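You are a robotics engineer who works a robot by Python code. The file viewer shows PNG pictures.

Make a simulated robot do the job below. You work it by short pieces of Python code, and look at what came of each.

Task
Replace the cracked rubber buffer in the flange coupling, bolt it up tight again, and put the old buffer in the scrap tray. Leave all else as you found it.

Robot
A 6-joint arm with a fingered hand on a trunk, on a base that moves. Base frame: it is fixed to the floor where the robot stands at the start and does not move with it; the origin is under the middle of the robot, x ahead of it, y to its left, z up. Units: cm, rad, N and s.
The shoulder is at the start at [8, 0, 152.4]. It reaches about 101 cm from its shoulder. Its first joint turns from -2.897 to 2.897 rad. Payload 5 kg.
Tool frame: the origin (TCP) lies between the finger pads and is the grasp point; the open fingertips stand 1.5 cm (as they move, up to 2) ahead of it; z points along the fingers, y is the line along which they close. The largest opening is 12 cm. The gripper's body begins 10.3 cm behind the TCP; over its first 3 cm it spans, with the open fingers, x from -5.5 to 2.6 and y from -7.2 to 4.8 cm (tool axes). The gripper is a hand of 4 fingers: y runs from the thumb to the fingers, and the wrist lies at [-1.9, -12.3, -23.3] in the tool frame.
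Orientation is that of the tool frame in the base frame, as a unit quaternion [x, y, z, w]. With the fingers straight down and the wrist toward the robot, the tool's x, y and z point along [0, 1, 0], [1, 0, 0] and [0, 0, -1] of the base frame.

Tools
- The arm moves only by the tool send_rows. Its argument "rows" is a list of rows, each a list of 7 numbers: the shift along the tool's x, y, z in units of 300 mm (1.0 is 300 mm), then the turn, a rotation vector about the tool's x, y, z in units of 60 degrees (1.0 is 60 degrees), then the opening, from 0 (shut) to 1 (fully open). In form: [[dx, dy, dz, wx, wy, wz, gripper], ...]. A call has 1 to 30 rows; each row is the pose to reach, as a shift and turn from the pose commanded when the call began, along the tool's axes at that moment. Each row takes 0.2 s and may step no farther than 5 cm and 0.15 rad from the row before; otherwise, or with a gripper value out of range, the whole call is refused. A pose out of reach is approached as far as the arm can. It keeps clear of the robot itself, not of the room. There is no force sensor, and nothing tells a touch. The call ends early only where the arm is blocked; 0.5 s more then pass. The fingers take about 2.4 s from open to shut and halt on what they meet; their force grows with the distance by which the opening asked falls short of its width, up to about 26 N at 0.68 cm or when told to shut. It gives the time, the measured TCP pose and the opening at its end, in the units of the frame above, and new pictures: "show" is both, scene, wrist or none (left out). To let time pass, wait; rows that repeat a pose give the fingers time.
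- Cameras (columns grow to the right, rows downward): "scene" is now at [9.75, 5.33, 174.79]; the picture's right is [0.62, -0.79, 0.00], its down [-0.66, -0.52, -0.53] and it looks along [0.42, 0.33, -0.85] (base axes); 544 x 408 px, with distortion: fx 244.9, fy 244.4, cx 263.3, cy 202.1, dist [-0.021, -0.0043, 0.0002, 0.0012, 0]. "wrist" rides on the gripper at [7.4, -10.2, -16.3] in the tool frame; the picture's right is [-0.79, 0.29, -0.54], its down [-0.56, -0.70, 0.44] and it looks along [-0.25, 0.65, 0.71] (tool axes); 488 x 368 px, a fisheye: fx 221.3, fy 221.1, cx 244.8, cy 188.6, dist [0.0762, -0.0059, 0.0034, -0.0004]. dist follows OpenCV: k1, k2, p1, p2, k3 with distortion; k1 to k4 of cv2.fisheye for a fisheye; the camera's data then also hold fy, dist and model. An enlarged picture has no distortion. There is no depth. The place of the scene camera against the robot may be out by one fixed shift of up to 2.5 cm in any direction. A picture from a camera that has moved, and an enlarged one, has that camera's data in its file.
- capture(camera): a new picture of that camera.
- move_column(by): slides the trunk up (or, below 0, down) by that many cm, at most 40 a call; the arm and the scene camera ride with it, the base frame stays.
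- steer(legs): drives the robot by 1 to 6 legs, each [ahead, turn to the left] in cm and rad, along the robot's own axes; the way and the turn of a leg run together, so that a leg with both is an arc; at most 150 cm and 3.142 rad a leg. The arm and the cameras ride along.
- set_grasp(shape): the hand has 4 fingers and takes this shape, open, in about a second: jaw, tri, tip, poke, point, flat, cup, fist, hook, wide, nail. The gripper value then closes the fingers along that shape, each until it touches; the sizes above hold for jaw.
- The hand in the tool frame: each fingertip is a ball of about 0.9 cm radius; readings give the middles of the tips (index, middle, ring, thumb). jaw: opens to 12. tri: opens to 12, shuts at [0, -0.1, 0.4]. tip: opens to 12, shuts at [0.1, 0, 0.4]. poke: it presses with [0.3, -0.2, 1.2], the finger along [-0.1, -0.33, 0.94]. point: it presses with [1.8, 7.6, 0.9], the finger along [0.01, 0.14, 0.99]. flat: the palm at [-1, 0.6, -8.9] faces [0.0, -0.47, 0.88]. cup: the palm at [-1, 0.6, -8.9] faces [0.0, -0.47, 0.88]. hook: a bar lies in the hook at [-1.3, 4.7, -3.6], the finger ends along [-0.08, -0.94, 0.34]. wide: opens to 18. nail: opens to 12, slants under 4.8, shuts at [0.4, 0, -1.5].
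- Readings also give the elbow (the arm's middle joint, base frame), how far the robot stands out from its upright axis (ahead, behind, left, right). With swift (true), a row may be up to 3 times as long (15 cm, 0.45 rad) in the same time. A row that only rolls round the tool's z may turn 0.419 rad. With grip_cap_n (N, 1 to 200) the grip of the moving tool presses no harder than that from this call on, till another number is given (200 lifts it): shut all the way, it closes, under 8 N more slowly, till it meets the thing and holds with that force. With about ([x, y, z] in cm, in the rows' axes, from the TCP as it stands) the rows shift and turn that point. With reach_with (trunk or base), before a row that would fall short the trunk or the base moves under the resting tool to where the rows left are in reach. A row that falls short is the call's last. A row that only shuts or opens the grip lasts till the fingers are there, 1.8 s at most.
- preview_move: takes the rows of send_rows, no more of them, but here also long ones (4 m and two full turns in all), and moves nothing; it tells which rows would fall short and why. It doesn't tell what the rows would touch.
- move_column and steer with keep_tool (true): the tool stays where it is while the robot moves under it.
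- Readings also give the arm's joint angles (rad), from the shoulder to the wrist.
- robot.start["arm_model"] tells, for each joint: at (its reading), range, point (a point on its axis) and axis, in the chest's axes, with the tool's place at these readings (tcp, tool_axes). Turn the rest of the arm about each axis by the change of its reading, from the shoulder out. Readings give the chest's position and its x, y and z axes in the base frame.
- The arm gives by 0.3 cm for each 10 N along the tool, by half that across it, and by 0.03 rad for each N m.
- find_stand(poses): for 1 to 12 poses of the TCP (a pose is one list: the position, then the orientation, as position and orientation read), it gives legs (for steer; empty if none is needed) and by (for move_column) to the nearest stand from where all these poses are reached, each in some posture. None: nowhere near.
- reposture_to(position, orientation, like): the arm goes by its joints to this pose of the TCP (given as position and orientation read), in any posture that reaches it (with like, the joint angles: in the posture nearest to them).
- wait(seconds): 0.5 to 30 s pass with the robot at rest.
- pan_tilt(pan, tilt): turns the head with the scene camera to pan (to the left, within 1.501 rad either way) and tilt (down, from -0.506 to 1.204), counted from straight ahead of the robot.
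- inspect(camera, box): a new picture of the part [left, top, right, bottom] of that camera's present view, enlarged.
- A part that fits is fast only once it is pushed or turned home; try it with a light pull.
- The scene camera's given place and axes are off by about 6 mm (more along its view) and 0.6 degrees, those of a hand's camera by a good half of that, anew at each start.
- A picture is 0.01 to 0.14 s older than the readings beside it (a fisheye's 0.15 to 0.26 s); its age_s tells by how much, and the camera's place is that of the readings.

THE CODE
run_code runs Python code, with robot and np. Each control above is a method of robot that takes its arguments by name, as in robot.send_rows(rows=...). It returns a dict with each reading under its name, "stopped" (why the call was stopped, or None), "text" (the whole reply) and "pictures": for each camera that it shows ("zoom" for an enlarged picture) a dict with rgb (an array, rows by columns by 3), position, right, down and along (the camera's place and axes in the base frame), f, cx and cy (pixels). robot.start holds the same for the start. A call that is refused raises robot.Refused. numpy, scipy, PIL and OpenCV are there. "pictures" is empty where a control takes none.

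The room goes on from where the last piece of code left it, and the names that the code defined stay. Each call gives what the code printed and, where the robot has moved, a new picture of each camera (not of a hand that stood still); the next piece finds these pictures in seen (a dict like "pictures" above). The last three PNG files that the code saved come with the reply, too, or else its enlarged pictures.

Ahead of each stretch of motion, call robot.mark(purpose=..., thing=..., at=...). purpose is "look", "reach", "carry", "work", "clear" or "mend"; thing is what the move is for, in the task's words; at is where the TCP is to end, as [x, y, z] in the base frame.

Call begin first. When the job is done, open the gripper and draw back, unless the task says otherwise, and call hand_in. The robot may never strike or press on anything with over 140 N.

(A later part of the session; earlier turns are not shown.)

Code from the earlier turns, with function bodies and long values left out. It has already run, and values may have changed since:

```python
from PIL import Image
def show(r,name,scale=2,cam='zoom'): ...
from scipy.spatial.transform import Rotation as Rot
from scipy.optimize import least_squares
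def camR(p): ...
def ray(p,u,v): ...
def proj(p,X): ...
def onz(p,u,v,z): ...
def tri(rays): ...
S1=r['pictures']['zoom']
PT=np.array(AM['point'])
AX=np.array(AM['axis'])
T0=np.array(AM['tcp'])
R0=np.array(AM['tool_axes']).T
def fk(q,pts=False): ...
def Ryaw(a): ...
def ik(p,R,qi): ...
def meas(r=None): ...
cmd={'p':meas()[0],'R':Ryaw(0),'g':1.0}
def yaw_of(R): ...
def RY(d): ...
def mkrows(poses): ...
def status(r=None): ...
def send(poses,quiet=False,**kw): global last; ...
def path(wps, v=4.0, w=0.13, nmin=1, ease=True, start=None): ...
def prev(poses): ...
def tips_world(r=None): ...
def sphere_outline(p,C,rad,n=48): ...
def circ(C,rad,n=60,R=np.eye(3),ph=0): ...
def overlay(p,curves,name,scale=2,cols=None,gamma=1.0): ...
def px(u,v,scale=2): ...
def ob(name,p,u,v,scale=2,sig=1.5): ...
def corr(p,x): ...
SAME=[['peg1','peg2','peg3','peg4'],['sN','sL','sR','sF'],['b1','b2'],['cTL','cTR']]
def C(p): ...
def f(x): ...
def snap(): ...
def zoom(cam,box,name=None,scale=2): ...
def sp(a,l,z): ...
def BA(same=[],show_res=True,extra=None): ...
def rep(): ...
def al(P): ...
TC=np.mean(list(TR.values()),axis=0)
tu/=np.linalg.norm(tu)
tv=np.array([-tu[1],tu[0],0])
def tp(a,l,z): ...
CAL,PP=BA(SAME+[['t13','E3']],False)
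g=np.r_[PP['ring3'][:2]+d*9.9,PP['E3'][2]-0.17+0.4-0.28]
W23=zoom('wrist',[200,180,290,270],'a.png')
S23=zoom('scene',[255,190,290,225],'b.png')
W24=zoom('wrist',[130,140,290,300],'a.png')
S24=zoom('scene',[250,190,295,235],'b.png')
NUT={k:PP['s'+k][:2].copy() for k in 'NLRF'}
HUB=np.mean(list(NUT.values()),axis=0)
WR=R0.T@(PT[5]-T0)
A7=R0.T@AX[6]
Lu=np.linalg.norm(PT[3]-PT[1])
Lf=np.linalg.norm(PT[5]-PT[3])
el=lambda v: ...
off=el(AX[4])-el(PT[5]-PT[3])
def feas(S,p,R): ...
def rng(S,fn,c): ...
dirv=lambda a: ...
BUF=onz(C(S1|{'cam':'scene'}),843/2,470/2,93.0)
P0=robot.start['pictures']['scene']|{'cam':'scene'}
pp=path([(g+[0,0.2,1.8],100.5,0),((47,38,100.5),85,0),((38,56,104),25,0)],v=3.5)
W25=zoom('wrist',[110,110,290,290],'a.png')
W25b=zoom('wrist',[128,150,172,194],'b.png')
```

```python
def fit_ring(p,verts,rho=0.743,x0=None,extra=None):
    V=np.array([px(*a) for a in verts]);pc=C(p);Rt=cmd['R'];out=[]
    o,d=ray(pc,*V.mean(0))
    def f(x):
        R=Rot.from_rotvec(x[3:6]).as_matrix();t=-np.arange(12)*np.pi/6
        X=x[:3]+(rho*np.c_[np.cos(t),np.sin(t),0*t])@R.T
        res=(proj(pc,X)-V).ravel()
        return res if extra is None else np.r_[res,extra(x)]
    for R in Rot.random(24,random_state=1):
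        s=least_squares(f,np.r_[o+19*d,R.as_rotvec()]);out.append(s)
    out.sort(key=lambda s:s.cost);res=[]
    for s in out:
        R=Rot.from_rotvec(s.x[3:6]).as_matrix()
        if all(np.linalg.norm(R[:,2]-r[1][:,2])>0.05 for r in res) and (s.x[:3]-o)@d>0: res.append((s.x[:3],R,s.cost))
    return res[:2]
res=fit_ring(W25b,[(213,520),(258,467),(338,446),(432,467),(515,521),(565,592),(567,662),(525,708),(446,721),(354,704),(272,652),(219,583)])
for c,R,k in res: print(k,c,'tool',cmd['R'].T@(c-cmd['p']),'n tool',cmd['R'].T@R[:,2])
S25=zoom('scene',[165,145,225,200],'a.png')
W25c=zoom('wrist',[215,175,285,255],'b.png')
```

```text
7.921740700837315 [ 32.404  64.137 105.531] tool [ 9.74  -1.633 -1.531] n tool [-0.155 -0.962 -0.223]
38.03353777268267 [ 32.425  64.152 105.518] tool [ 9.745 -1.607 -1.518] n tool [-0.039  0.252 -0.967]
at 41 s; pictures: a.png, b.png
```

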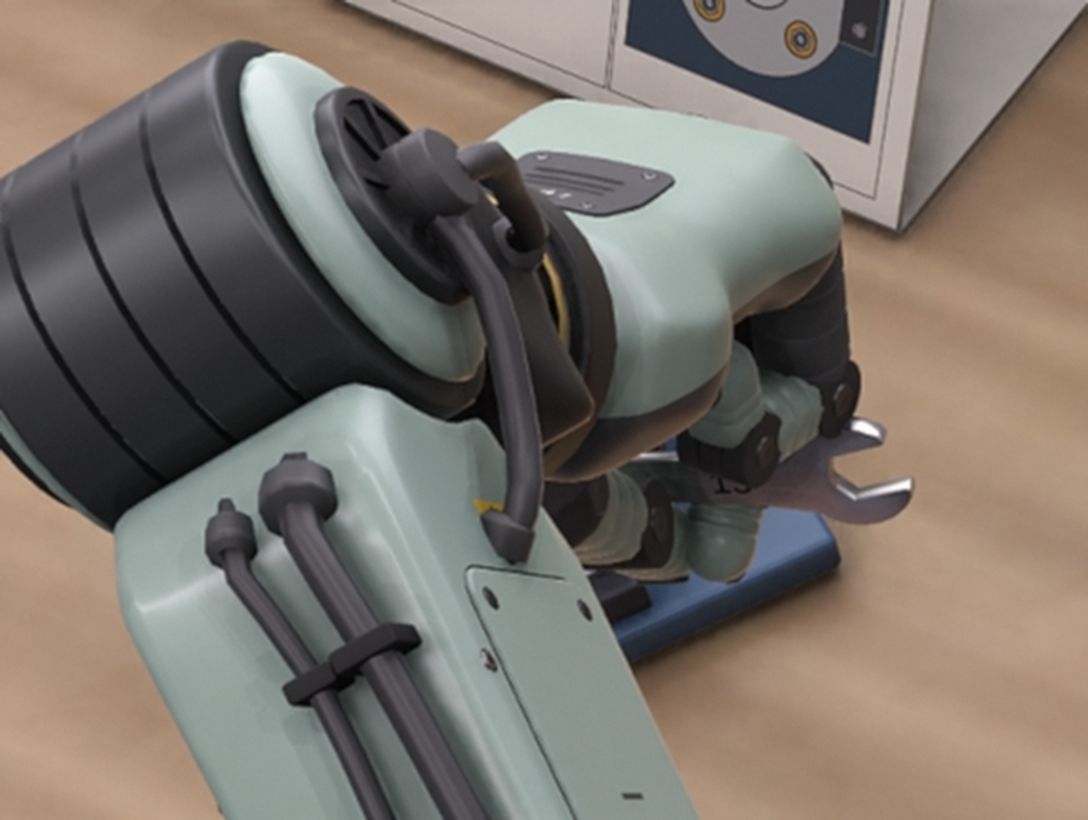

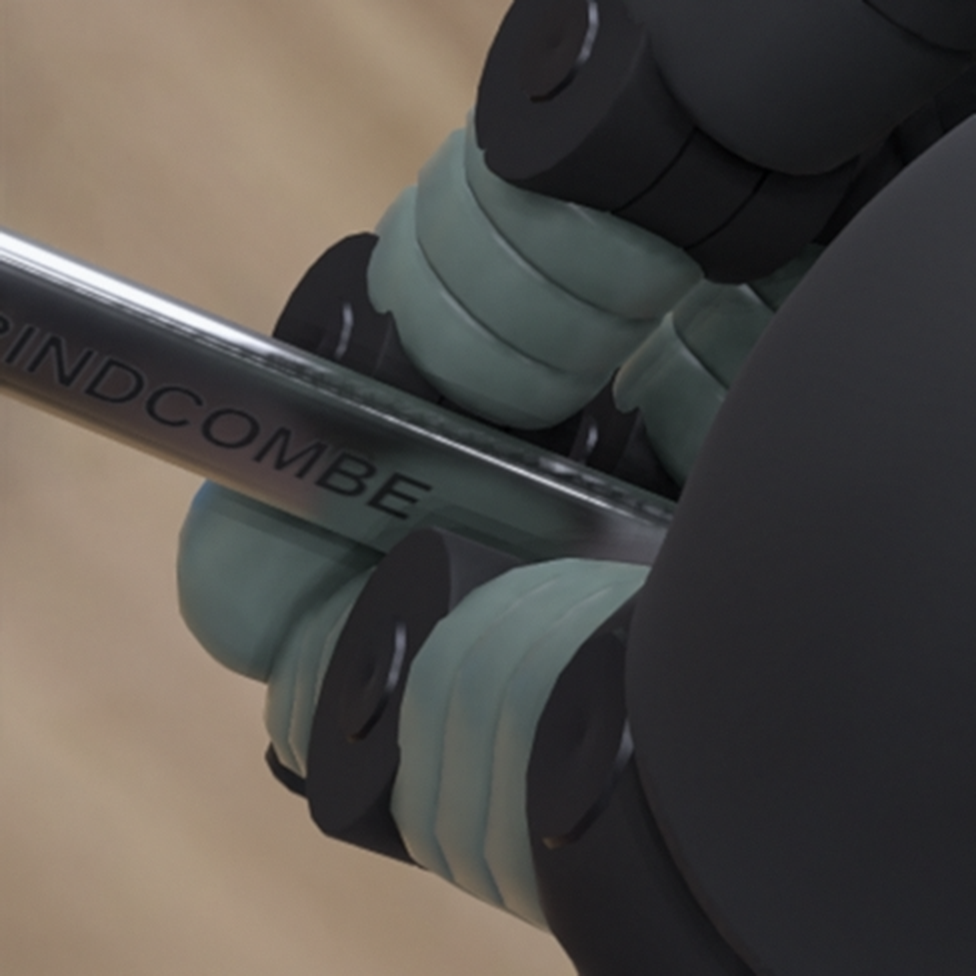

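```python
Rg=RY(100.9)
for k,(s,w) in {'index':((402,422),(421,322)),'middle':((463,318),(614,437)),'E':((516,468),(366,467)),'O':((476,534),(236,386))}.items():
    X,e=tri([ray(C(S23),*px(*s)),ray(C(W23),*px(*w))]);print(k,X,e,'tool',Rg.T@(X-g))
print('radius',90/2/W23['f']*np.linalg.norm(X-W23['position'])*((X-W23['position'])@W23['along']/np.linalg.norm(X-W23['position'])), 55/2/S23['f']*((X-S23['position'])@S23['along']))
X,e=tri([ray(C(S24),*px(346,701)),ray(C(W24),*px(175,188))]);print('ring',X,e,Rg.T@(X-g))
# shank thickness from the on-edge picture
c,R,_=res[0];n=R[:,2];ax=cmd['R']@np.array([-1,0.16,0.0]);ax-=n*(ax@n);ax/=np.linalg.norm(ax);sd=np.cross(n,ax)
def box(c,a0,a1,hw,d0,d1): return [np.array([c+ax*a0+sd*s*hw-n*d,c+ax*a1+sd*s*hw-n*d]) for s in(1,-1) for d in(d0,d1)]
overlay(C(W25b),[circ(c,0.743,12,R),circ(c,1.02,60,R),circ(c-0.07*n,1.09,60,R),circ(c-0.73*n,1.09,60,R)]+box(c,1,4,0.62,0.23,0.57),'a.png')
```

```text
index [47.885 34.502 94.244] [0.01, 0.01] tool [1.107 2.177 0.356]
middle [50.004 34.86  94.489] [0.02, 0.02] tool [-1.042  2.129  0.111]
E [47.993 32.259 95.042] [0.02, 0.02] tool [ 1.425 -0.046 -0.442]
O [46.701 32.084 94.877] [0.03, 0.03] tool [ 2.727  0.027 -0.277]
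radius 0.7564173284995221 0.8851437287327396
ring [39.671 30.331 94.975] [0.02, 0.02] [ 9.962 -0.365 -0.375]
at 41 s; pictures: a.png
```

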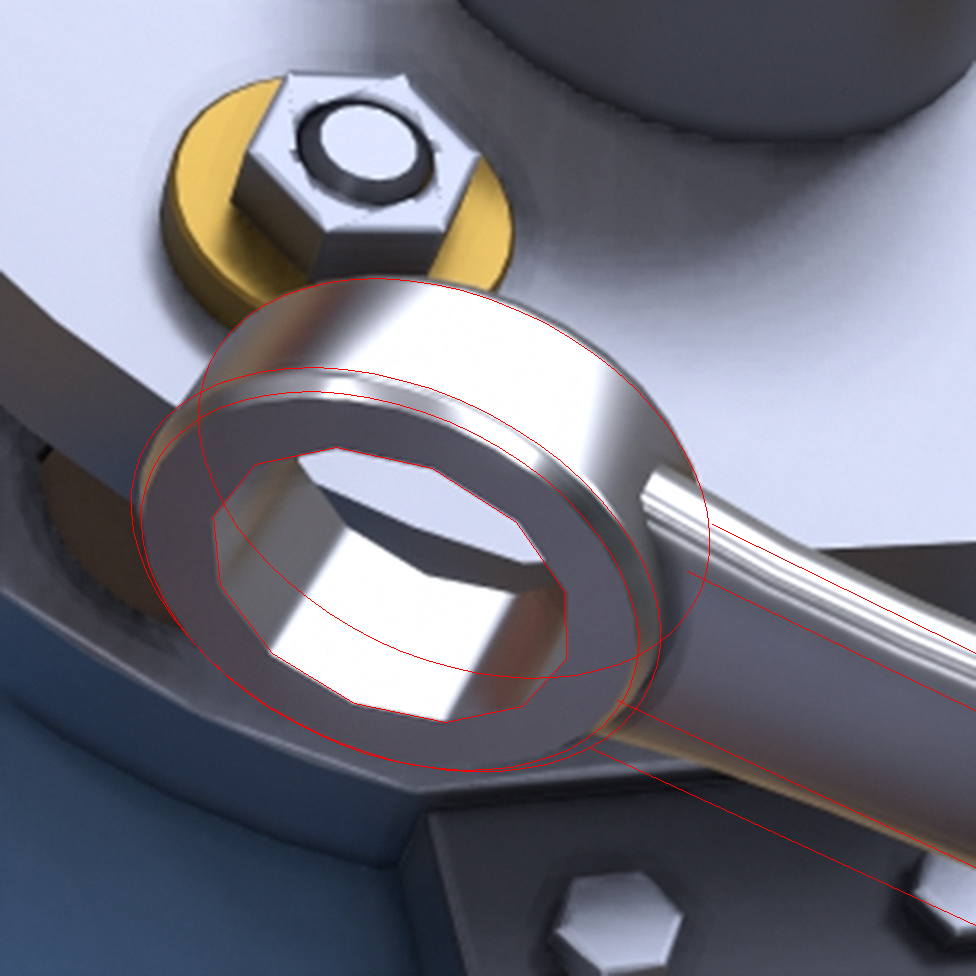

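```python
ob('sN',W25b,370,139);ob('sL',W25,189,24);ob('sR',W25,495,243);ob('sF',W25,435,62);ob('hub',W25,362,105);ob('b1',W25,315,457)
c,R,_=res[0];n=R[:,2]
o,d=ray(C(W25c),*px(412,498));Ept=o+d*((c-0.23*n-o)@n)/(d@n)
rc=cmd['R'].T@(c-0.4*n-cmd['p']);ec=cmd['R'].T@(Ept-0.17*n-cmd['p']);ax=(rc-ec)/np.linalg.norm(rc-ec);print(rc,ec,ax,np.linalg.norm(rc-ec))
def align(a,b):
    v=np.cross(a,b);s=np.linalg.norm(v);return Rot.from_rotvec(v/s*np.arctan2(s,a@b)).as_matrix() if s>1e-9 else np.eye(3)
Rl=RY(100.4)@Rot.from_rotvec([np.radians(22),0,0]).as_matrix();Rl=align(Rl@ax,-tu)@Rl
print(Rl,'normal',Rl@(cmd['R'].T@n))
pl=tp(-8.1,-0.6,94.3+0.68)-Rl@rc;print(pl)
pp=path([(pl+[-2,6,5.5],RY(85)@Rot.from_rotvec([0.25,0,0]).as_matrix(),0),(pl+[0,0.2,2.5],Rl,0),(pl+[0,0,0.8],Rl,0)],v=3.5)
prev(pp)
```

```text
[ 9.802 -1.248 -1.441] [ 1.42   0.267 -2.161] [ 0.981 -0.177  0.084] 8.548306583782386
[[-1.     0.01  -0.017]
 [ 0.015  0.927 -0.375]
 [ 0.012 -0.376 -0.927]] normal [ 0.149 -0.81   0.567]
[49.568 30.411 93.061]
13 every row is in reach
fingertips at the last pose, as now bent (base frame): [[48.4, 30.6, 93.3], [50.8, 30.5, 93.5], [53.0, 32.8, 101.2], [49.5, 30.3, 93.9]]
at 41 s; pictures: scene, wrist
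```

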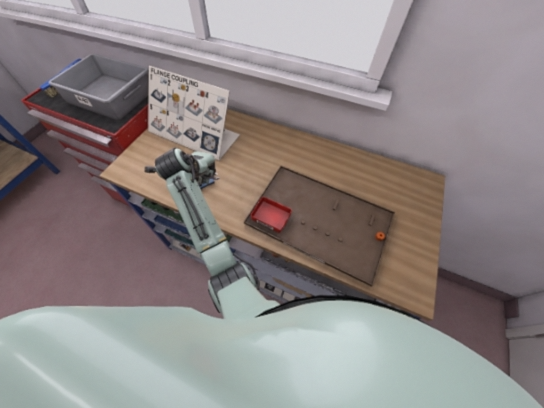

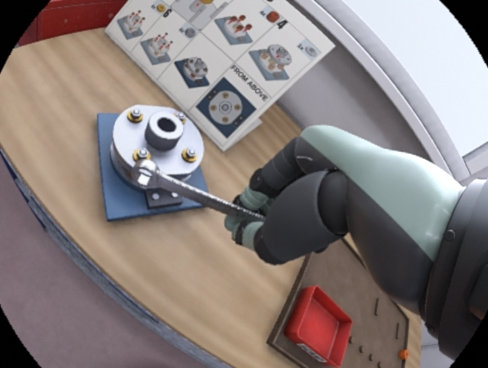

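```python
NZ0={}
for k in 'NLRF':
    u,v=proj(C(snap()),PP['s'+k])[0];NZ0[k]=zoom('wrist',[u-16,v-16,u+16,v+16])
Image.fromarray(np.vstack([np.hstack([NZ0['N']['rgb'],NZ0['L']['rgb']]),np.hstack([NZ0['R']['rgb'],NZ0['F']['rgb']])])).save('c.png')
Rl=RY(100.4)@Rot.from_rotvec([np.radians(16),0,0]).as_matrix();Rl=align(Rl@ax,-tu)@Rl
pl=tp(-8.1,-0.6,94.3+0.68)-Rl@rc;print(pl)
robot.mark(purpose='mend',thing='spanner',at=list(pl))
r=send(path([(pl+[-2,6,5.5],RY(80)@Rot.from_rotvec([0.2,0,0]).as_matrix(),0),(pl+[0,0.2,2.8],Rl,0),(pl+[0,0,1.0],Rl,0)],v=3.5))
rep()
W26=zoom('wrist',[110,110,290,290],'a.png')
S26=zoom('scene',[243,188,298,243],'b.png')
```

```text
[49.53  30.615 92.934]
t 44.1 pos [49.51 30.59 93.63] yaw 89.93 z-axis [-0.034 -0.281 -0.959] err [-0.02  -0.025 -0.304] grip 0.0 stopped None
tips [[1.07, 0.44, 0.49], [-1.12, 0.27, 0.23], [-3.33, -0.57, -7.78], [0.23, -0.14, 0.0]] cam-derived [49.514 30.636 93.791]
at 44 s; pictures: scene, wrist, c.png, a.png, b.png
```

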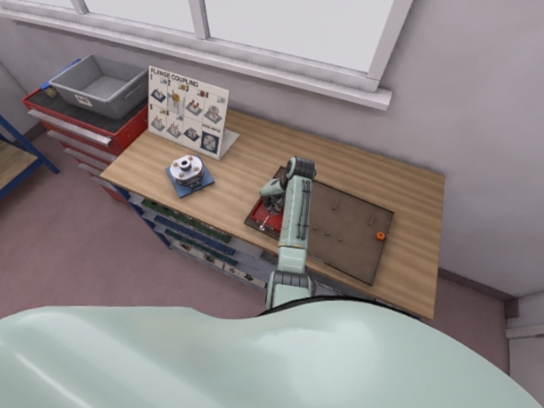

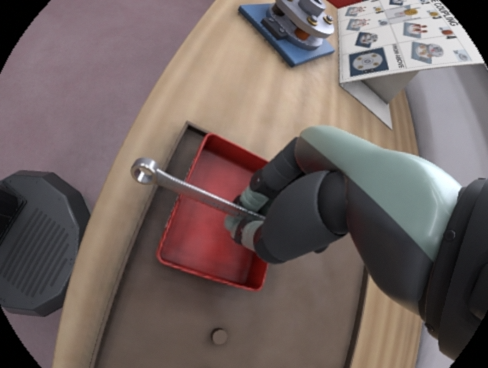

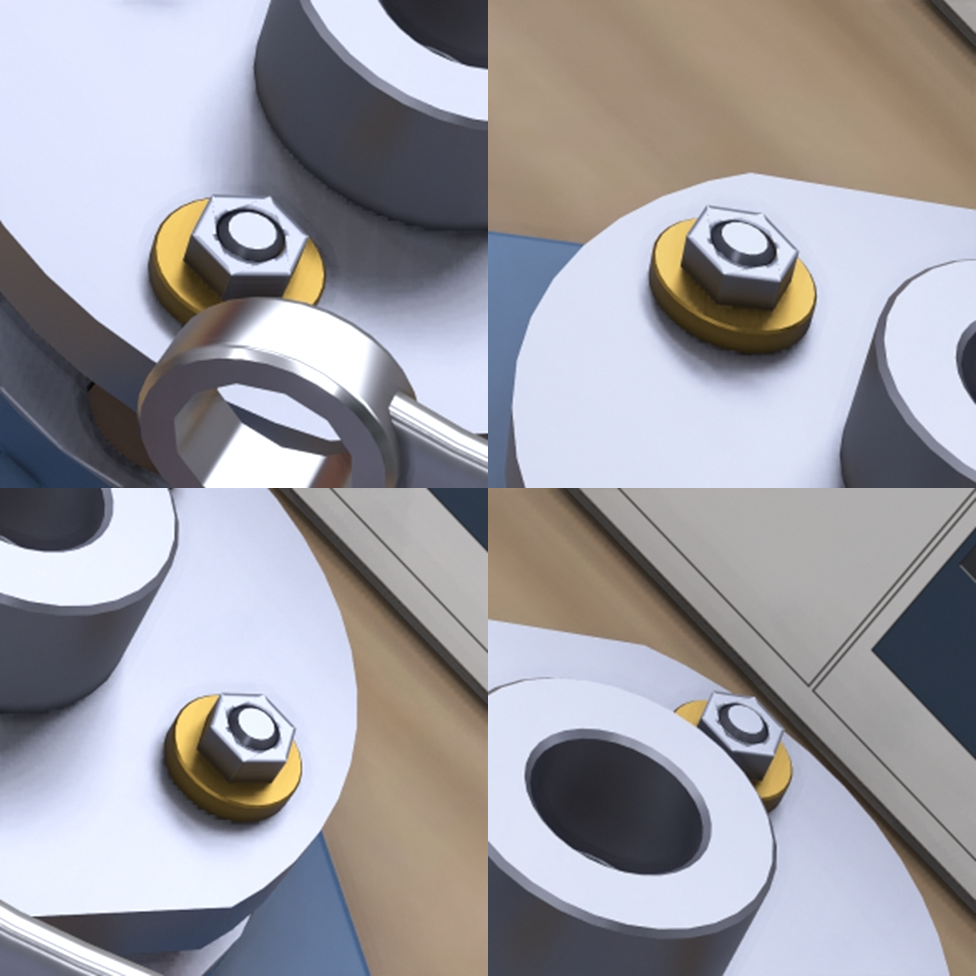

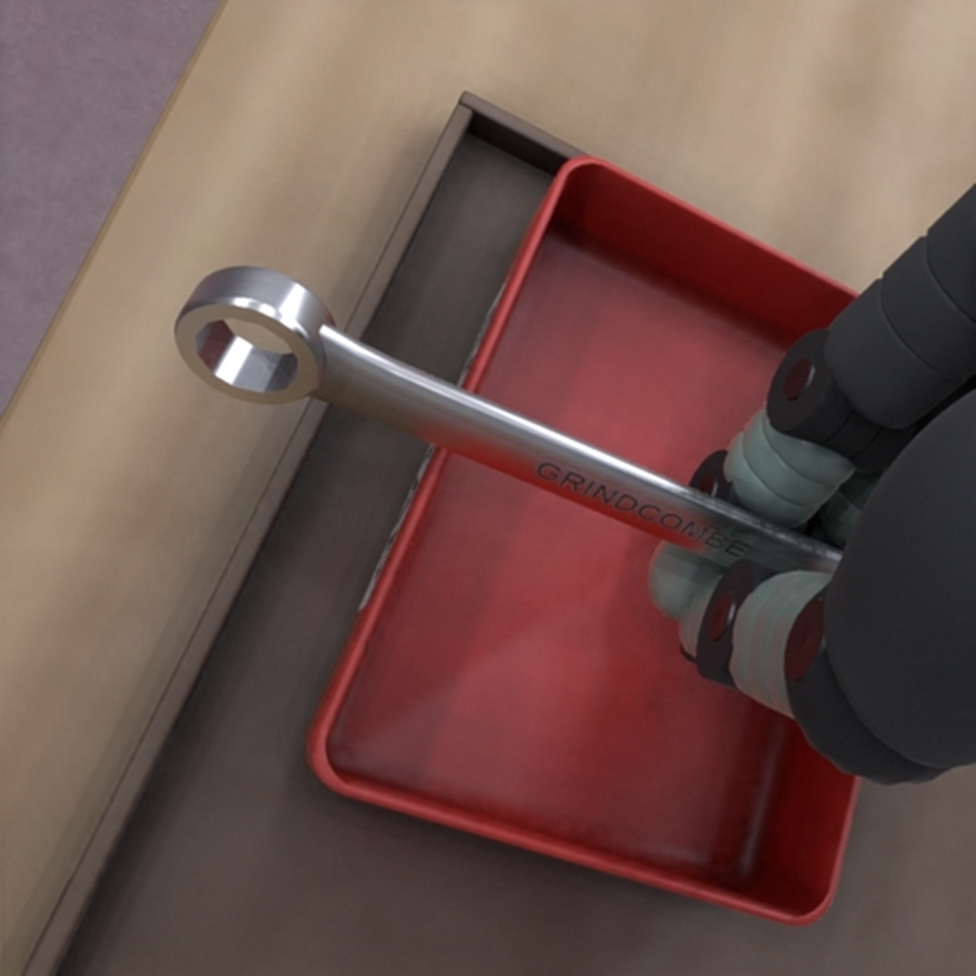

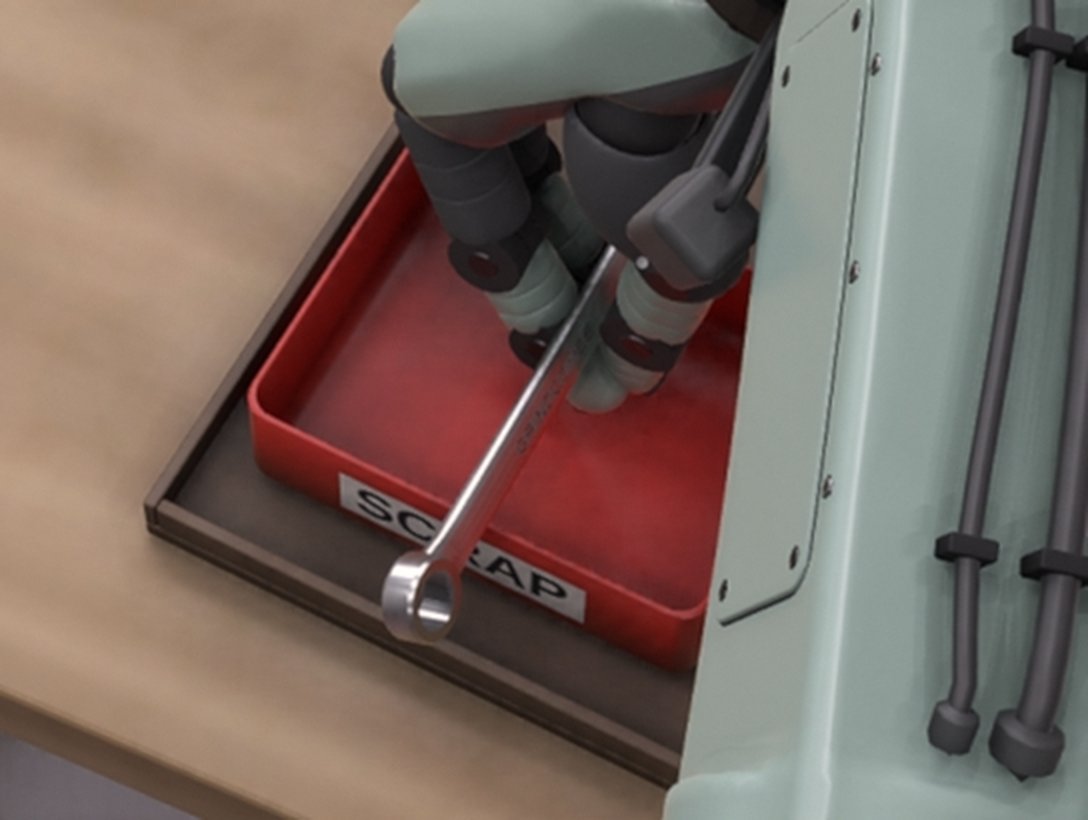

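```python
for k,(s,w) in {'ring':((438,596),(245,354)),'G':((524,443),(548,471)),'E':((588,335),(737,546))}.items():
    X,e=tri([ray(C(S26),*px(*s)),ray(C(W26),*px(*w))]);print(k,X,e,(X-TC)@tu,(X-TC)@tv)
pl2=pl+[0,0,0.2]
r=send([(pl+[0,0,0.5],Rl,0),(pl2,Rl,0),(pl2,Rl,0.16)],grip_cap_n=12)
rep()
W27=zoom('wrist',[110,110,290,290],'a.png')
S27=zoom('scene',[243,188,298,243],'b.png')
```

```text
ring [39.696 29.537 96.341] [0.04, 0.04] -8.256373657857916 -0.9874748859048581
G [44.49  30.634 95.803] [0.02, 0.02] -3.3429449349616354 -0.7747200024970782
E [48.317 31.545 95.022] [0.03, 0.03] 0.5859221919384451 -0.571009393940468
t 46.0 pos [49.5  30.52 93.16] yaw 89.68 z-axis [-0.033 -0.281 -0.959] err [-0.03  -0.095  0.026] grip 1.85 stopped None
tips [[1.08, 1.77, 0.54], [-1.11, 1.82, 0.46], [-3.31, -0.77, -6.6], [0.0, -1.92, 0.34]] cam-derived [49.514 30.666 93.161]
at 46 s; pictures: scene, wrist, a.png, b.png
```

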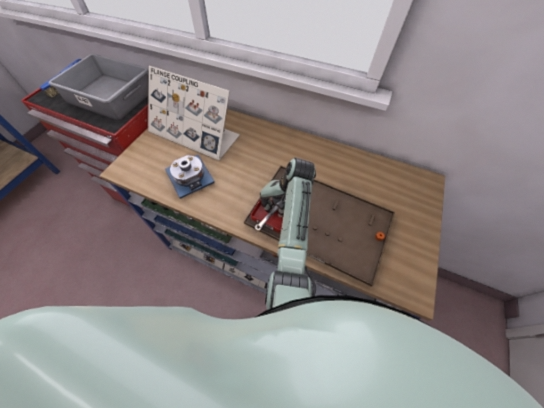

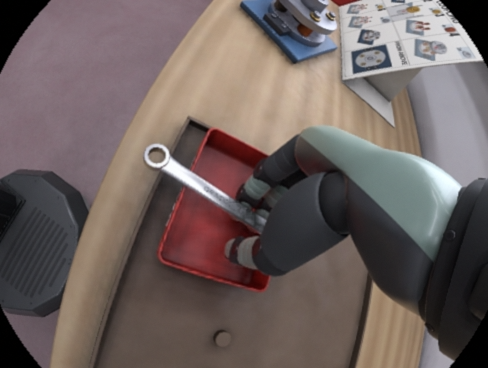

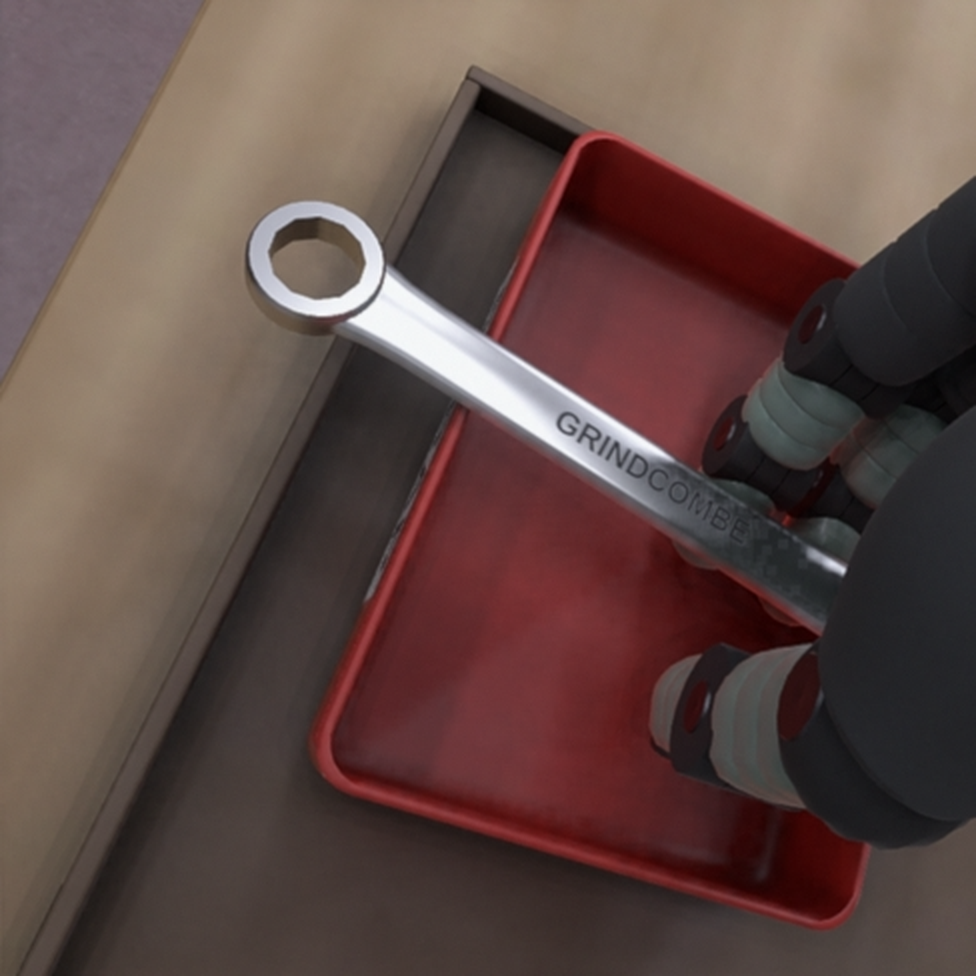

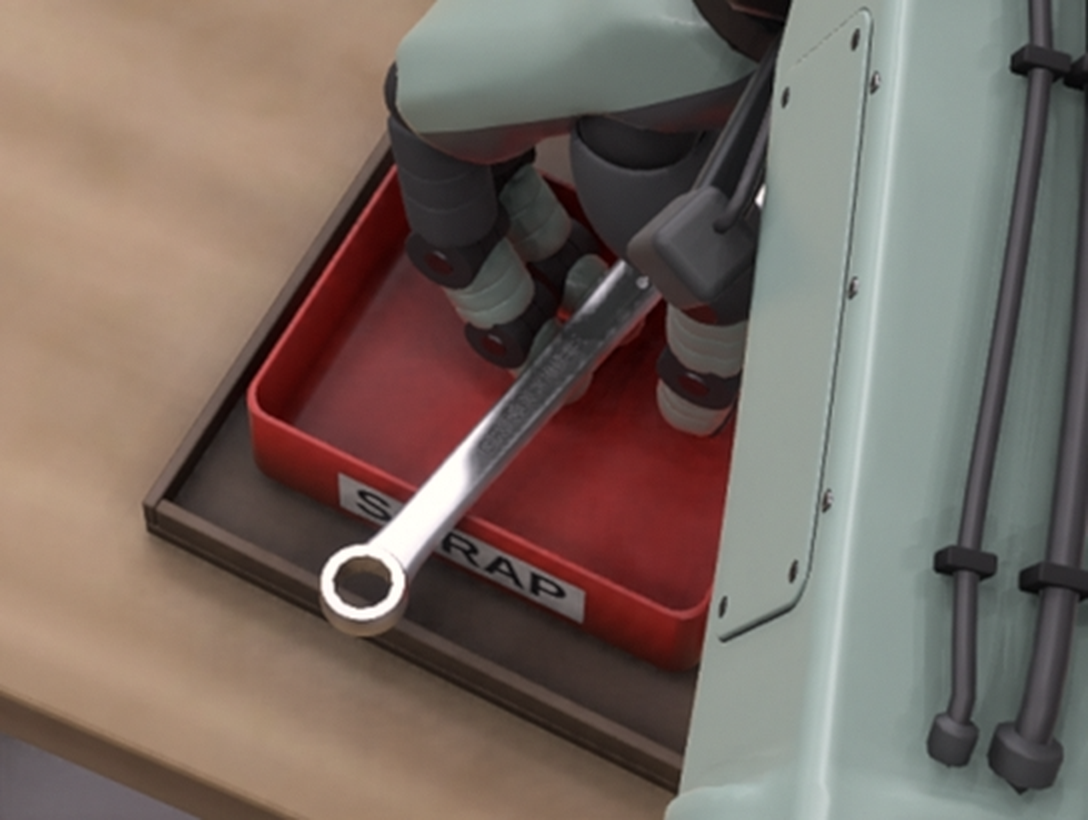

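```python
ring,e=tri([ray(C(S27),*px(362,581)),ray(C(W27),*px(318,258))]);print(ring,e,(ring-TC)@tu,(ring-TC)@tv)
Gp=onz(C(W27),*px(569,425),ring[2]-0.23);Ep=onz(C(W27),*px(739,531),ring[2]-0.23)
d=(Ep-ring)[:2];d/=np.linalg.norm(d);yS=np.degrees(np.arctan2(d[1],d[0]))+90;print(Gp,Ep,yS)
dn=np.array([-d[1],d[0],0])
for t in tips_world(): print((t-ring)[:2]@d,(t-ring)@dn,t[2])
g=np.r_[ring[:2]+d*9.7,95.03];print(g,(g-TC)@tu)
```

```text
[39.468 31.759 94.797] [0.02, 0.02] -8.07830396447236 1.2396202318576441
[44.443 31.777 94.567] [48.17  31.825 94.567] 90.43332528258907
8.946287738170382 0.25553044068238423 92.17703941351962
11.138202863531571 0.2777887094158501 92.17348235211809
13.552550155637741 -0.27494456937894196 99.60699518762274
9.98604020969809 -3.252941395250305 93.37371822356815
[49.168 31.833 95.03 ] 1.474787943136662
at 46 s; pictures: none, as the robot has not moved
```

```python
def mixR(A,B,t): return A@Rot.from_rotvec(t*Rot.from_matrix(A.T@B).as_rotvec()).as_matrix()
Rg=RY(yS)
r=send([(cmd['p']*0.5+0.5*np.r_[g[:2],93.2],mixR(Rl,Rg,0.25),0.22),(np.r_[g[:2],93.3]+0.1*dn,mixR(Rl,Rg,0.55),0.24),(np.r_[g[:2],94.0]+0.1*dn,mixR(Rl,Rg,0.85),0.24),(g+0.1*dn-[0,0,0.3],Rg,0.2),(g+0.1*dn,Rg,0.17)])
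rep()
W28=zoom('wrist',[200,180,290,270],'a.png')
S28=zoom('scene',[255,190,290,225],'b.png')
```

```text
t 47.5 pos [49.23 31.99 95.16] yaw 90.46 z-axis [ 0.002 -0.002 -1.   ] err [0.063 0.057 0.13 ] grip 2.14 stopped None
tips [[1.03, 1.95, 0.48], [-1.06, 1.93, 0.4], [-3.27, -0.89, -6.56], [0.03, -1.89, 0.33]] cam-derived [49.102 32.045 95.14 ]
at 47 s; pictures: scene, wrist, a.png, b.png
```

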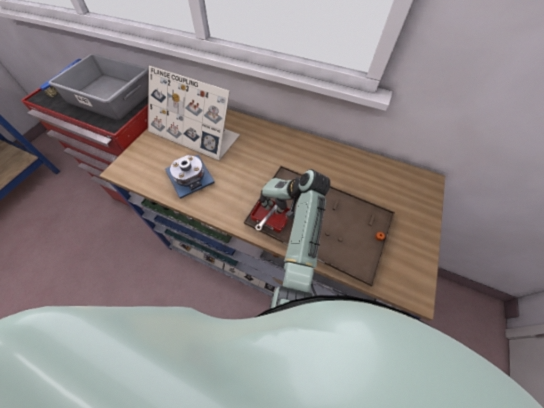

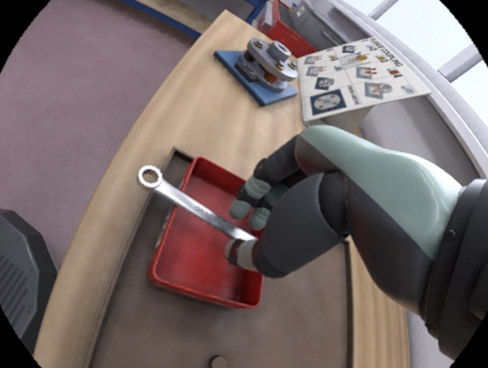

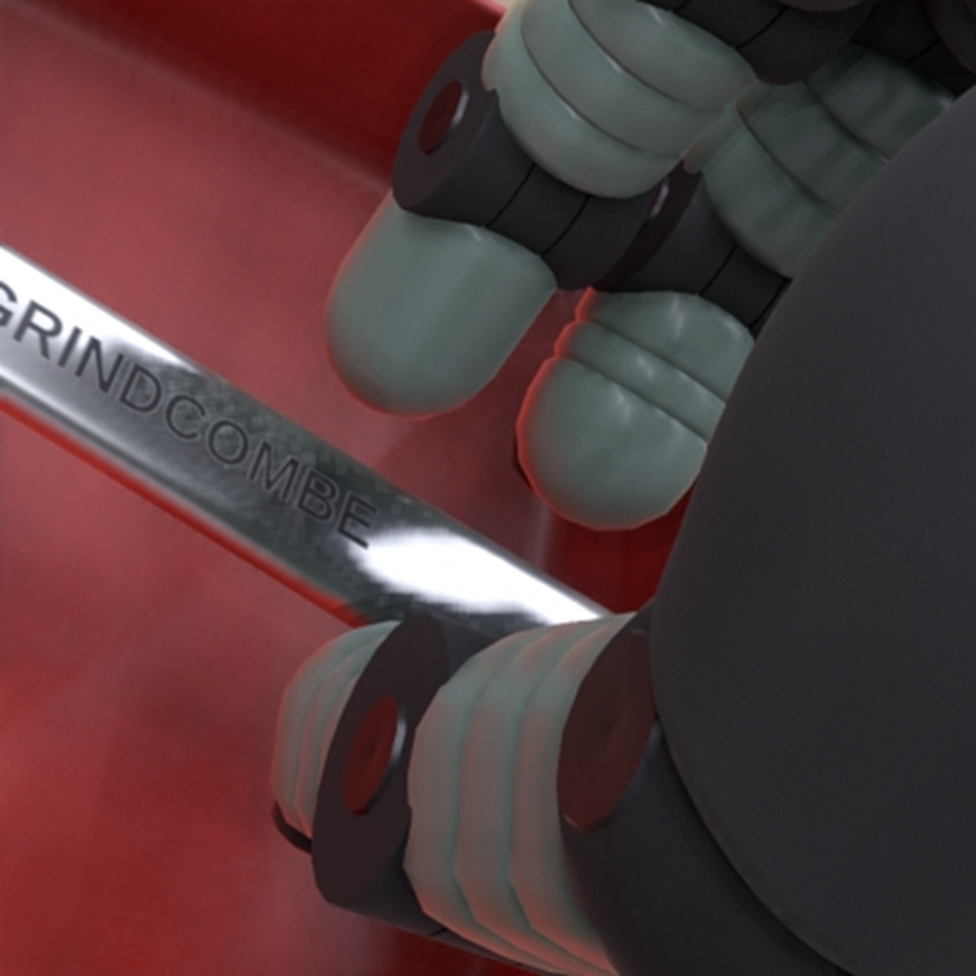

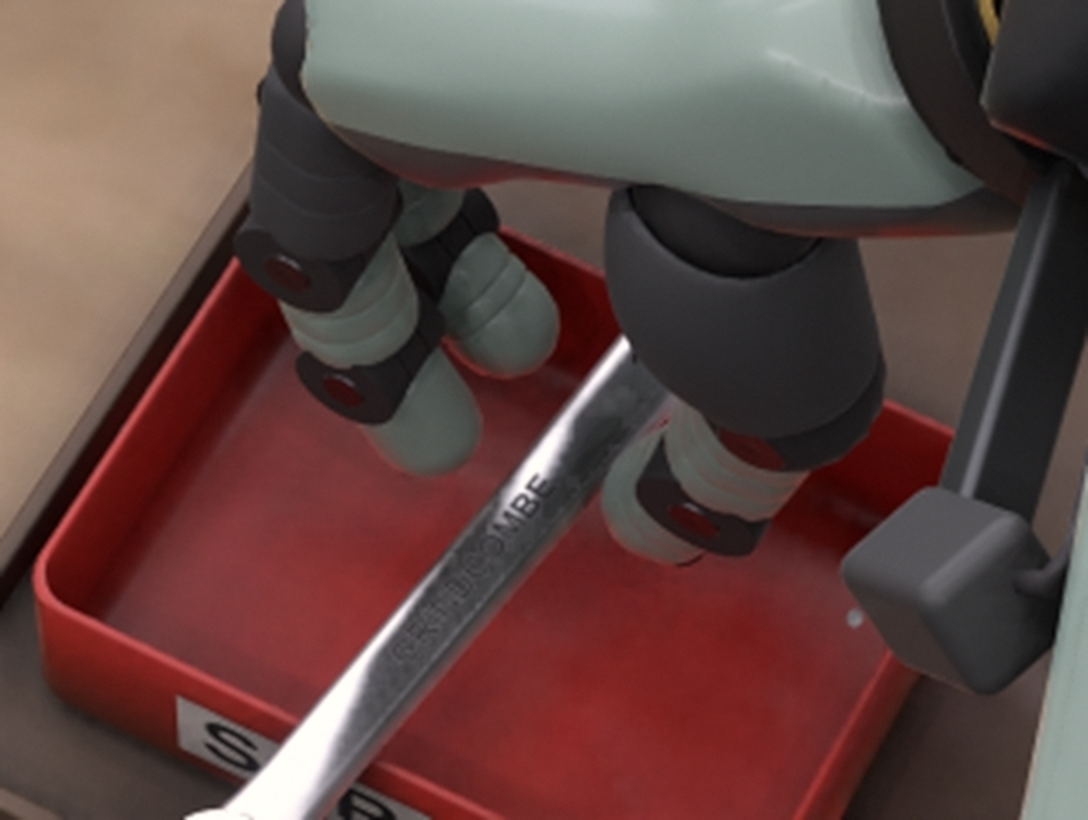

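```python
def fit_ball(views,x0,rad=None):
    rays=[ray(C(p),*px(*a)) for p,pts in views for a in pts]
    f=lambda x:[np.linalg.norm(np.cross(x[:3]-o,d))-(rad or x[3]) for o,d in rays]
    s=least_squares(f,np.r_[x0,0.85]);return s.x,np.abs(s.fun).max()
T=tips_world()
for nm,i,w,s in [('index',0,[(326,322),(335,365),(365,400),(410,416),(450,408),(480,388)],[(482,425),(475,452),(455,470),(425,476),(398,466),(475,398)]),
 ('middle',1,[(517,435),(527,482),(560,516),(605,529),(650,521),(685,492)],[(559,325),(552,352),(532,371),(503,378),(478,370),(553,298)]),
 ('thumb',3,[(272,770),(277,725),(280,805)],[(603,495),(608,522),(628,548),(660,563),(607,470)])]:
    x,e=fit_ball([(W28,w),(S28,s)],T[i],0.82);print(nm,x[:3],round(e,3),'reported',T[i])
for k,(s,w) in {'E':((541,489),(355,523)),'B':((526,507),(318,499)),'M':((509,527),(275,473))}.items():
    print(k,tri([ray(C(S28),*px(*s)),ray(C(W28),*px(*w))]))
```

```text
index [47.842 33.881 94.921] 0.053 reported [48.185 33.931 94.674]
middle [50.102 34.006 94.937] 0.071 reported [50.275 33.928 94.758]
thumb [49.299 30.452 93.956] 0.119 reported [49.216 30.099 94.834]
E (array([48.025, 31.784, 94.883]), [0.03, 0.03])
B (array([47.616, 31.778, 94.883]), [0.04, 0.04])
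M (array([47.175, 31.788, 94.836]), [0.04, 0.04])
at 47 s; pictures: none, as the robot has not moved
```

```python
g=cmd['p']+[0,-0.18,-0.1]
r=send([(g,Rg,0.17),(g,Rg,0.0)],grip_cap_n=12)
rep()
Wa=zoom('wrist',[128,154,172,198])
robot.mark(purpose='carry',thing='spanner',at=list(g+[0,0,2.5]))
r=send([(g+[0,0,z],Rg,0.0) for z in(0.4,1.1,1.9,2.5)])
rep()
W29=zoom('wrist',[128,154,172,198]);Image.fromarray(np.hstack([Wa['rgb'],W29['rgb']])).save('c.png')
W29b=zoom('wrist',[110,110,290,290],'a.png')
S29=zoom('scene',[243,183,298,238],'b.png')
```

```text
t 48.8 pos [49.19 31.75 95.  ] yaw 90.46 z-axis [ 0.002 -0.004 -1.   ] err [ 0.023 -0.003  0.07 ] grip 0.99 stopped None
tips [[1.11, 1.24, 0.49], [-1.11, 1.41, 0.44], [-3.33, -0.81, -6.8], [0.05, -1.55, 0.35]] cam-derived [49.202 31.835 94.97 ]
t 50.1 pos [49.13 31.61 97.29] yaw 90.46 z-axis [ 0.002 -0.004 -1.   ] err [-0.037 -0.143 -0.14 ] grip 0.02 stopped None
tips [[1.2, 0.92, 0.51], [-1.07, 0.79, 0.44], [-3.28, -0.88, -6.52], [0.02, -0.84, 0.41]] cam-derived [49.012 31.635 97.35 ]
at 50 s; pictures: scene, wrist, c.png, a.png, b.png
```

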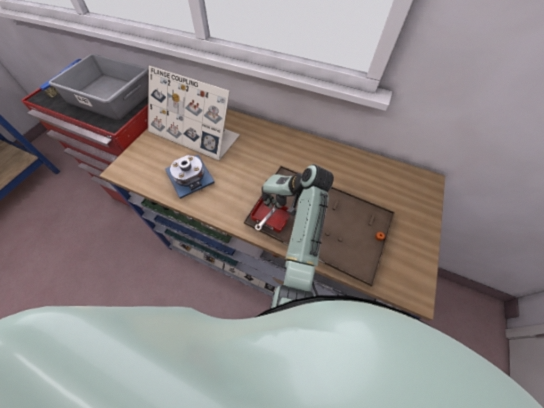

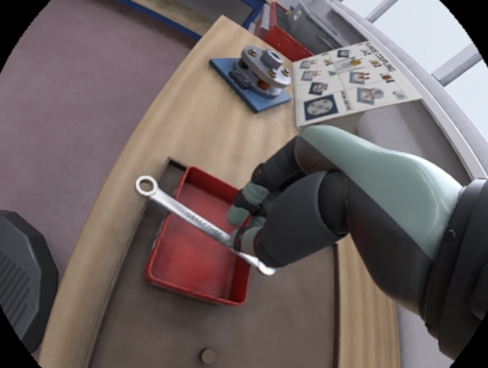

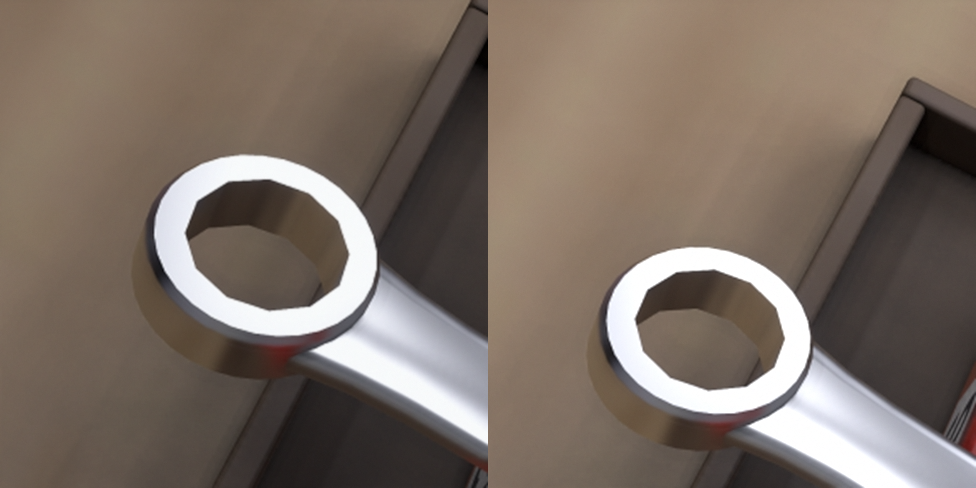

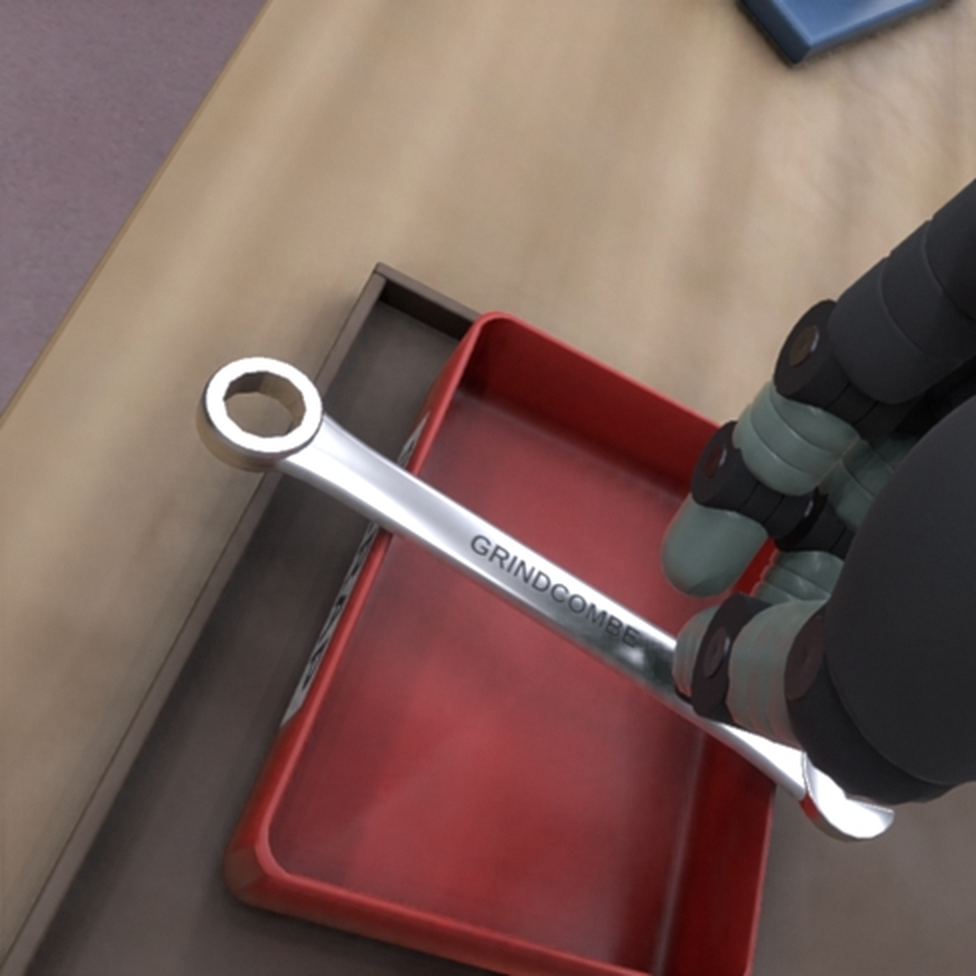

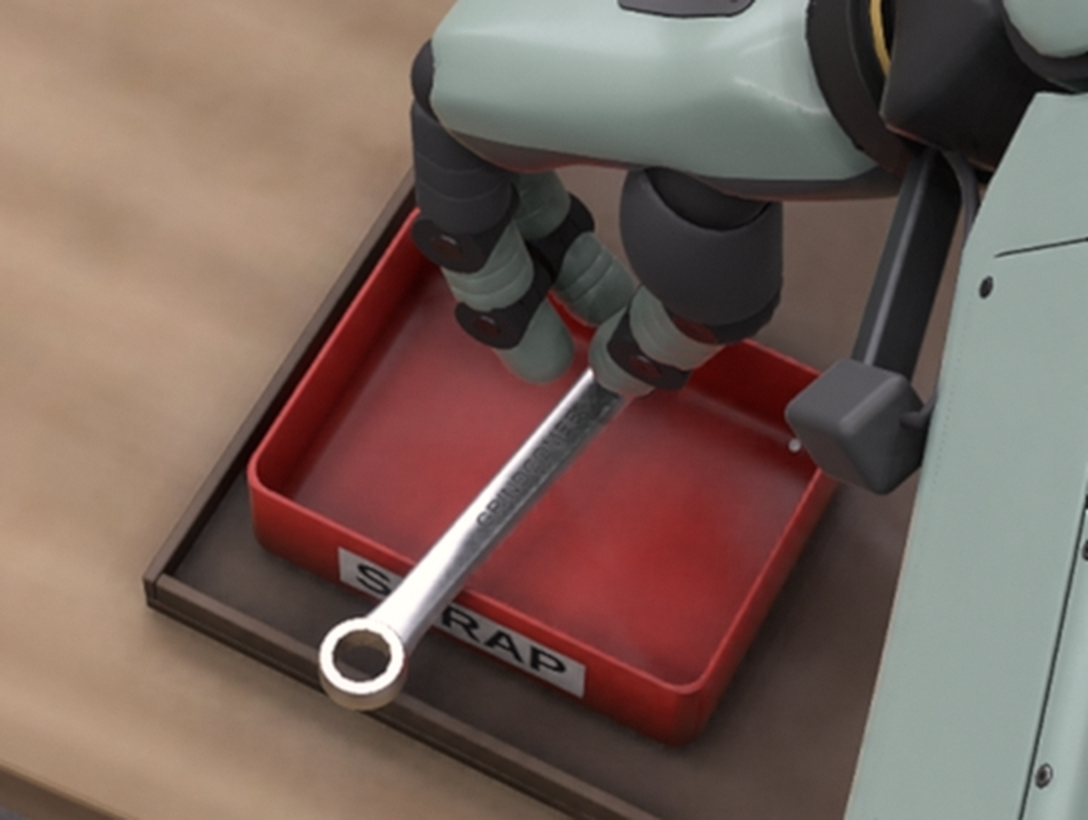

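```python
CAL,PP=BA(SAME,False)
NUT={k:PP['s'+k][:2].copy() for k in 'NLRF'};HUB=np.mean(list(NUT.values()),axis=0);print({k:PP['s'+k] for k in 'NLRF'},PP['hub'])
def hexv(c,z,r,ph): t=np.radians(ph)+np.arange(6)*np.pi/3;return np.c_[c[0]+r*np.cos(t),c[1]+r*np.sin(t),np.full(6,z)]
def near(uv,pts): return np.array([uv[np.argmin(np.linalg.norm(uv-p,axis=1))]-p for p in pts]).ravel()
def cdist(p,c,z,r,pts):
    X=np.array([onz(p,u,v,z) for u,v in pts]);return (np.linalg.norm(X[:,:2]-c,axis=1)-r)*80
p=C(NZ0['L']);o=np.array([488,0])
top=np.array([(706,205),(766,213),(799,252),(784,284),(723,277),(689,237)])-o;bot=np.array([(773,305),(716,298),(683,262)])-o
wt=np.array([(653,258),(668,293),(715,326),(765,336),(805,320),(816,294),(672,222)])-o;wb=np.array([(649,277),(665,312),(710,344),(760,354),(798,340)])-o
st=np.array([(746,239)])-o
zs=PP['sL'][2]
def f(x):
    c=x[:2];return np.r_[near(proj(p,hexv(c,x[2],x[3],x[4])),top),near(proj(p,hexv(c,x[5],x[3],x[4])),bot),cdist(p,x[8:10],x[5],x[6],wt),cdist(p,x[8:10],x[7],x[6],wb),(proj(p,np.r_[c,zs])-st).ravel(),(x[8:10]-c)*50]
s=min((least_squares(f,np.r_[NUT['L'],zs-0.1,0.75,ph,zs-0.8,1.1,zs-1.2,NUT['L']]) for ph in(0,15,30,45)),key=lambda s:s.cost);x=s.x
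print('c',x[:2],'stud',zs,'nut top',x[2],'r',x[3],'phase',x[4],'nut bottom',x[5],'washer r',x[6],'flange',x[7],s.cost)
pw=C(W25);hc=onz(pw,*px(362,105),PP['hub'][2])
overlay(pw,[circ(hc,1.2),circ(hc-[0,0,0.1],2.25),circ(np.r_[hc[:2],x[7]],2.25),circ(np.r_[hc[:2],x[7]],6.7),circ(np.r_[hc[:2],x[7]-1.5],6.7)],'a.png')
```

```text
cal [-0.2978, -0.1903, -0.1139, -0.0038, -0.0015, -0.0003, -0.0459, 0.2254, -0.171, 0.0032, 0.007, -0.0004] 
sd [0.4883, 0.4273, 0.3262, 0.0043, 0.0047, 0.0025, 0.1659, 0.1464, 0.1821, 0.0022, 0.0025, 0.0023] cost 19.01883703748463
{'N': array([37.509, 70.023, 97.937]), 'L': array([39.823, 76.25 , 97.946]), 'R': array([43.752, 67.727, 97.941]), 'F': array([46.064, 73.886, 97.943])} [41.748 72.012 99.367]
c [39.903 76.336] stud 97.94566603189324 nut top 97.8334734019712 r 0.7522803380640695 phase 39.35122641281592 nut bottom 97.29126768829646 washer r 1.103140239251561 flange 96.87270338938357 62.574530136654595
at 50 s; pictures: a.png
```

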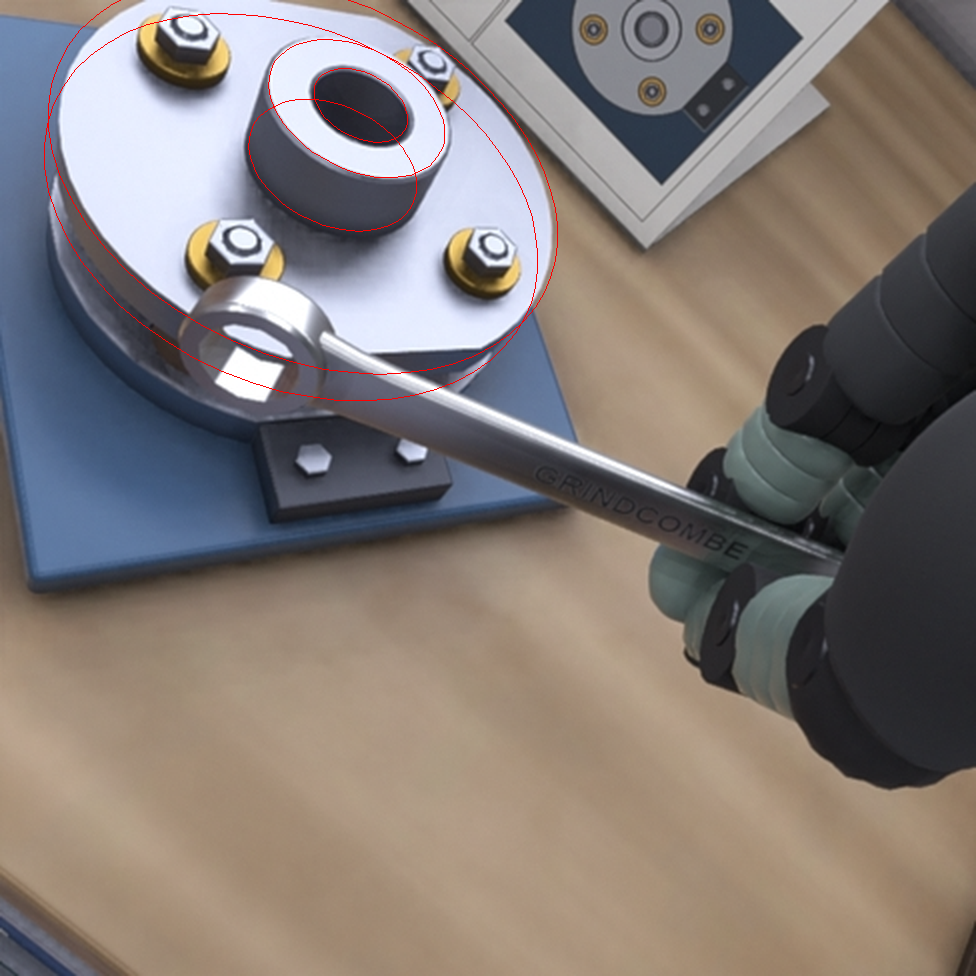

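```python
robot.mark(purpose='reach',thing='nuts of the flange coupling',at=[40,60,104])
r=send(path([((47,40,102),72,0.1),((40,60,104),20,0.25)],v=4))
r=robot.steer(legs=[[0,1.82],[35.2,0],[0,-1.56]],keep_tool=True);last=r;print(r['text'])
```

```text
t 52.9 pos [ 40.04  60.09 103.8 ] yaw 20.11 z-axis [-0.001 -0.002 -1.   ] err [ 0.04  0.09 -0.2 ] grip 3.13 stopped None
time_s: 87.6
position: [39.61, 60.87, 103.89]
orientation: [0.569, 0.822, 0.0, 0.002]
grip_width: 3.13
shape: tri
fingertips: [[1.12, 2.42, 0.4], [-1.08, 2.33, 0.39], [-3.29, -0.85, -6.48], [0.05, -2.49, 0.26]]
joint angles: [-0.264, 0.021, 0.0, 2.131, -0.119, -1.517, 0.157]
elbow: [3.11, 38.64, 111.78]
trunk travel left (down, up): [-80.3, 3.7]
robot x, y, heading: [-8.97, 34.11, 0.286]
stands out: [61.4, 29.6, 33.8, 33.8]
chest position: [-8.83, 34.01, 152.4]
chest axes: [[0.9586, 0.2846, 0.0], [-0.2846, 0.9586, 0.0], [0.0, 0.0, 1.0]]
head pan, tilt: [0.667, 1.007]
at 88 s; pictures: scene, wrist
```

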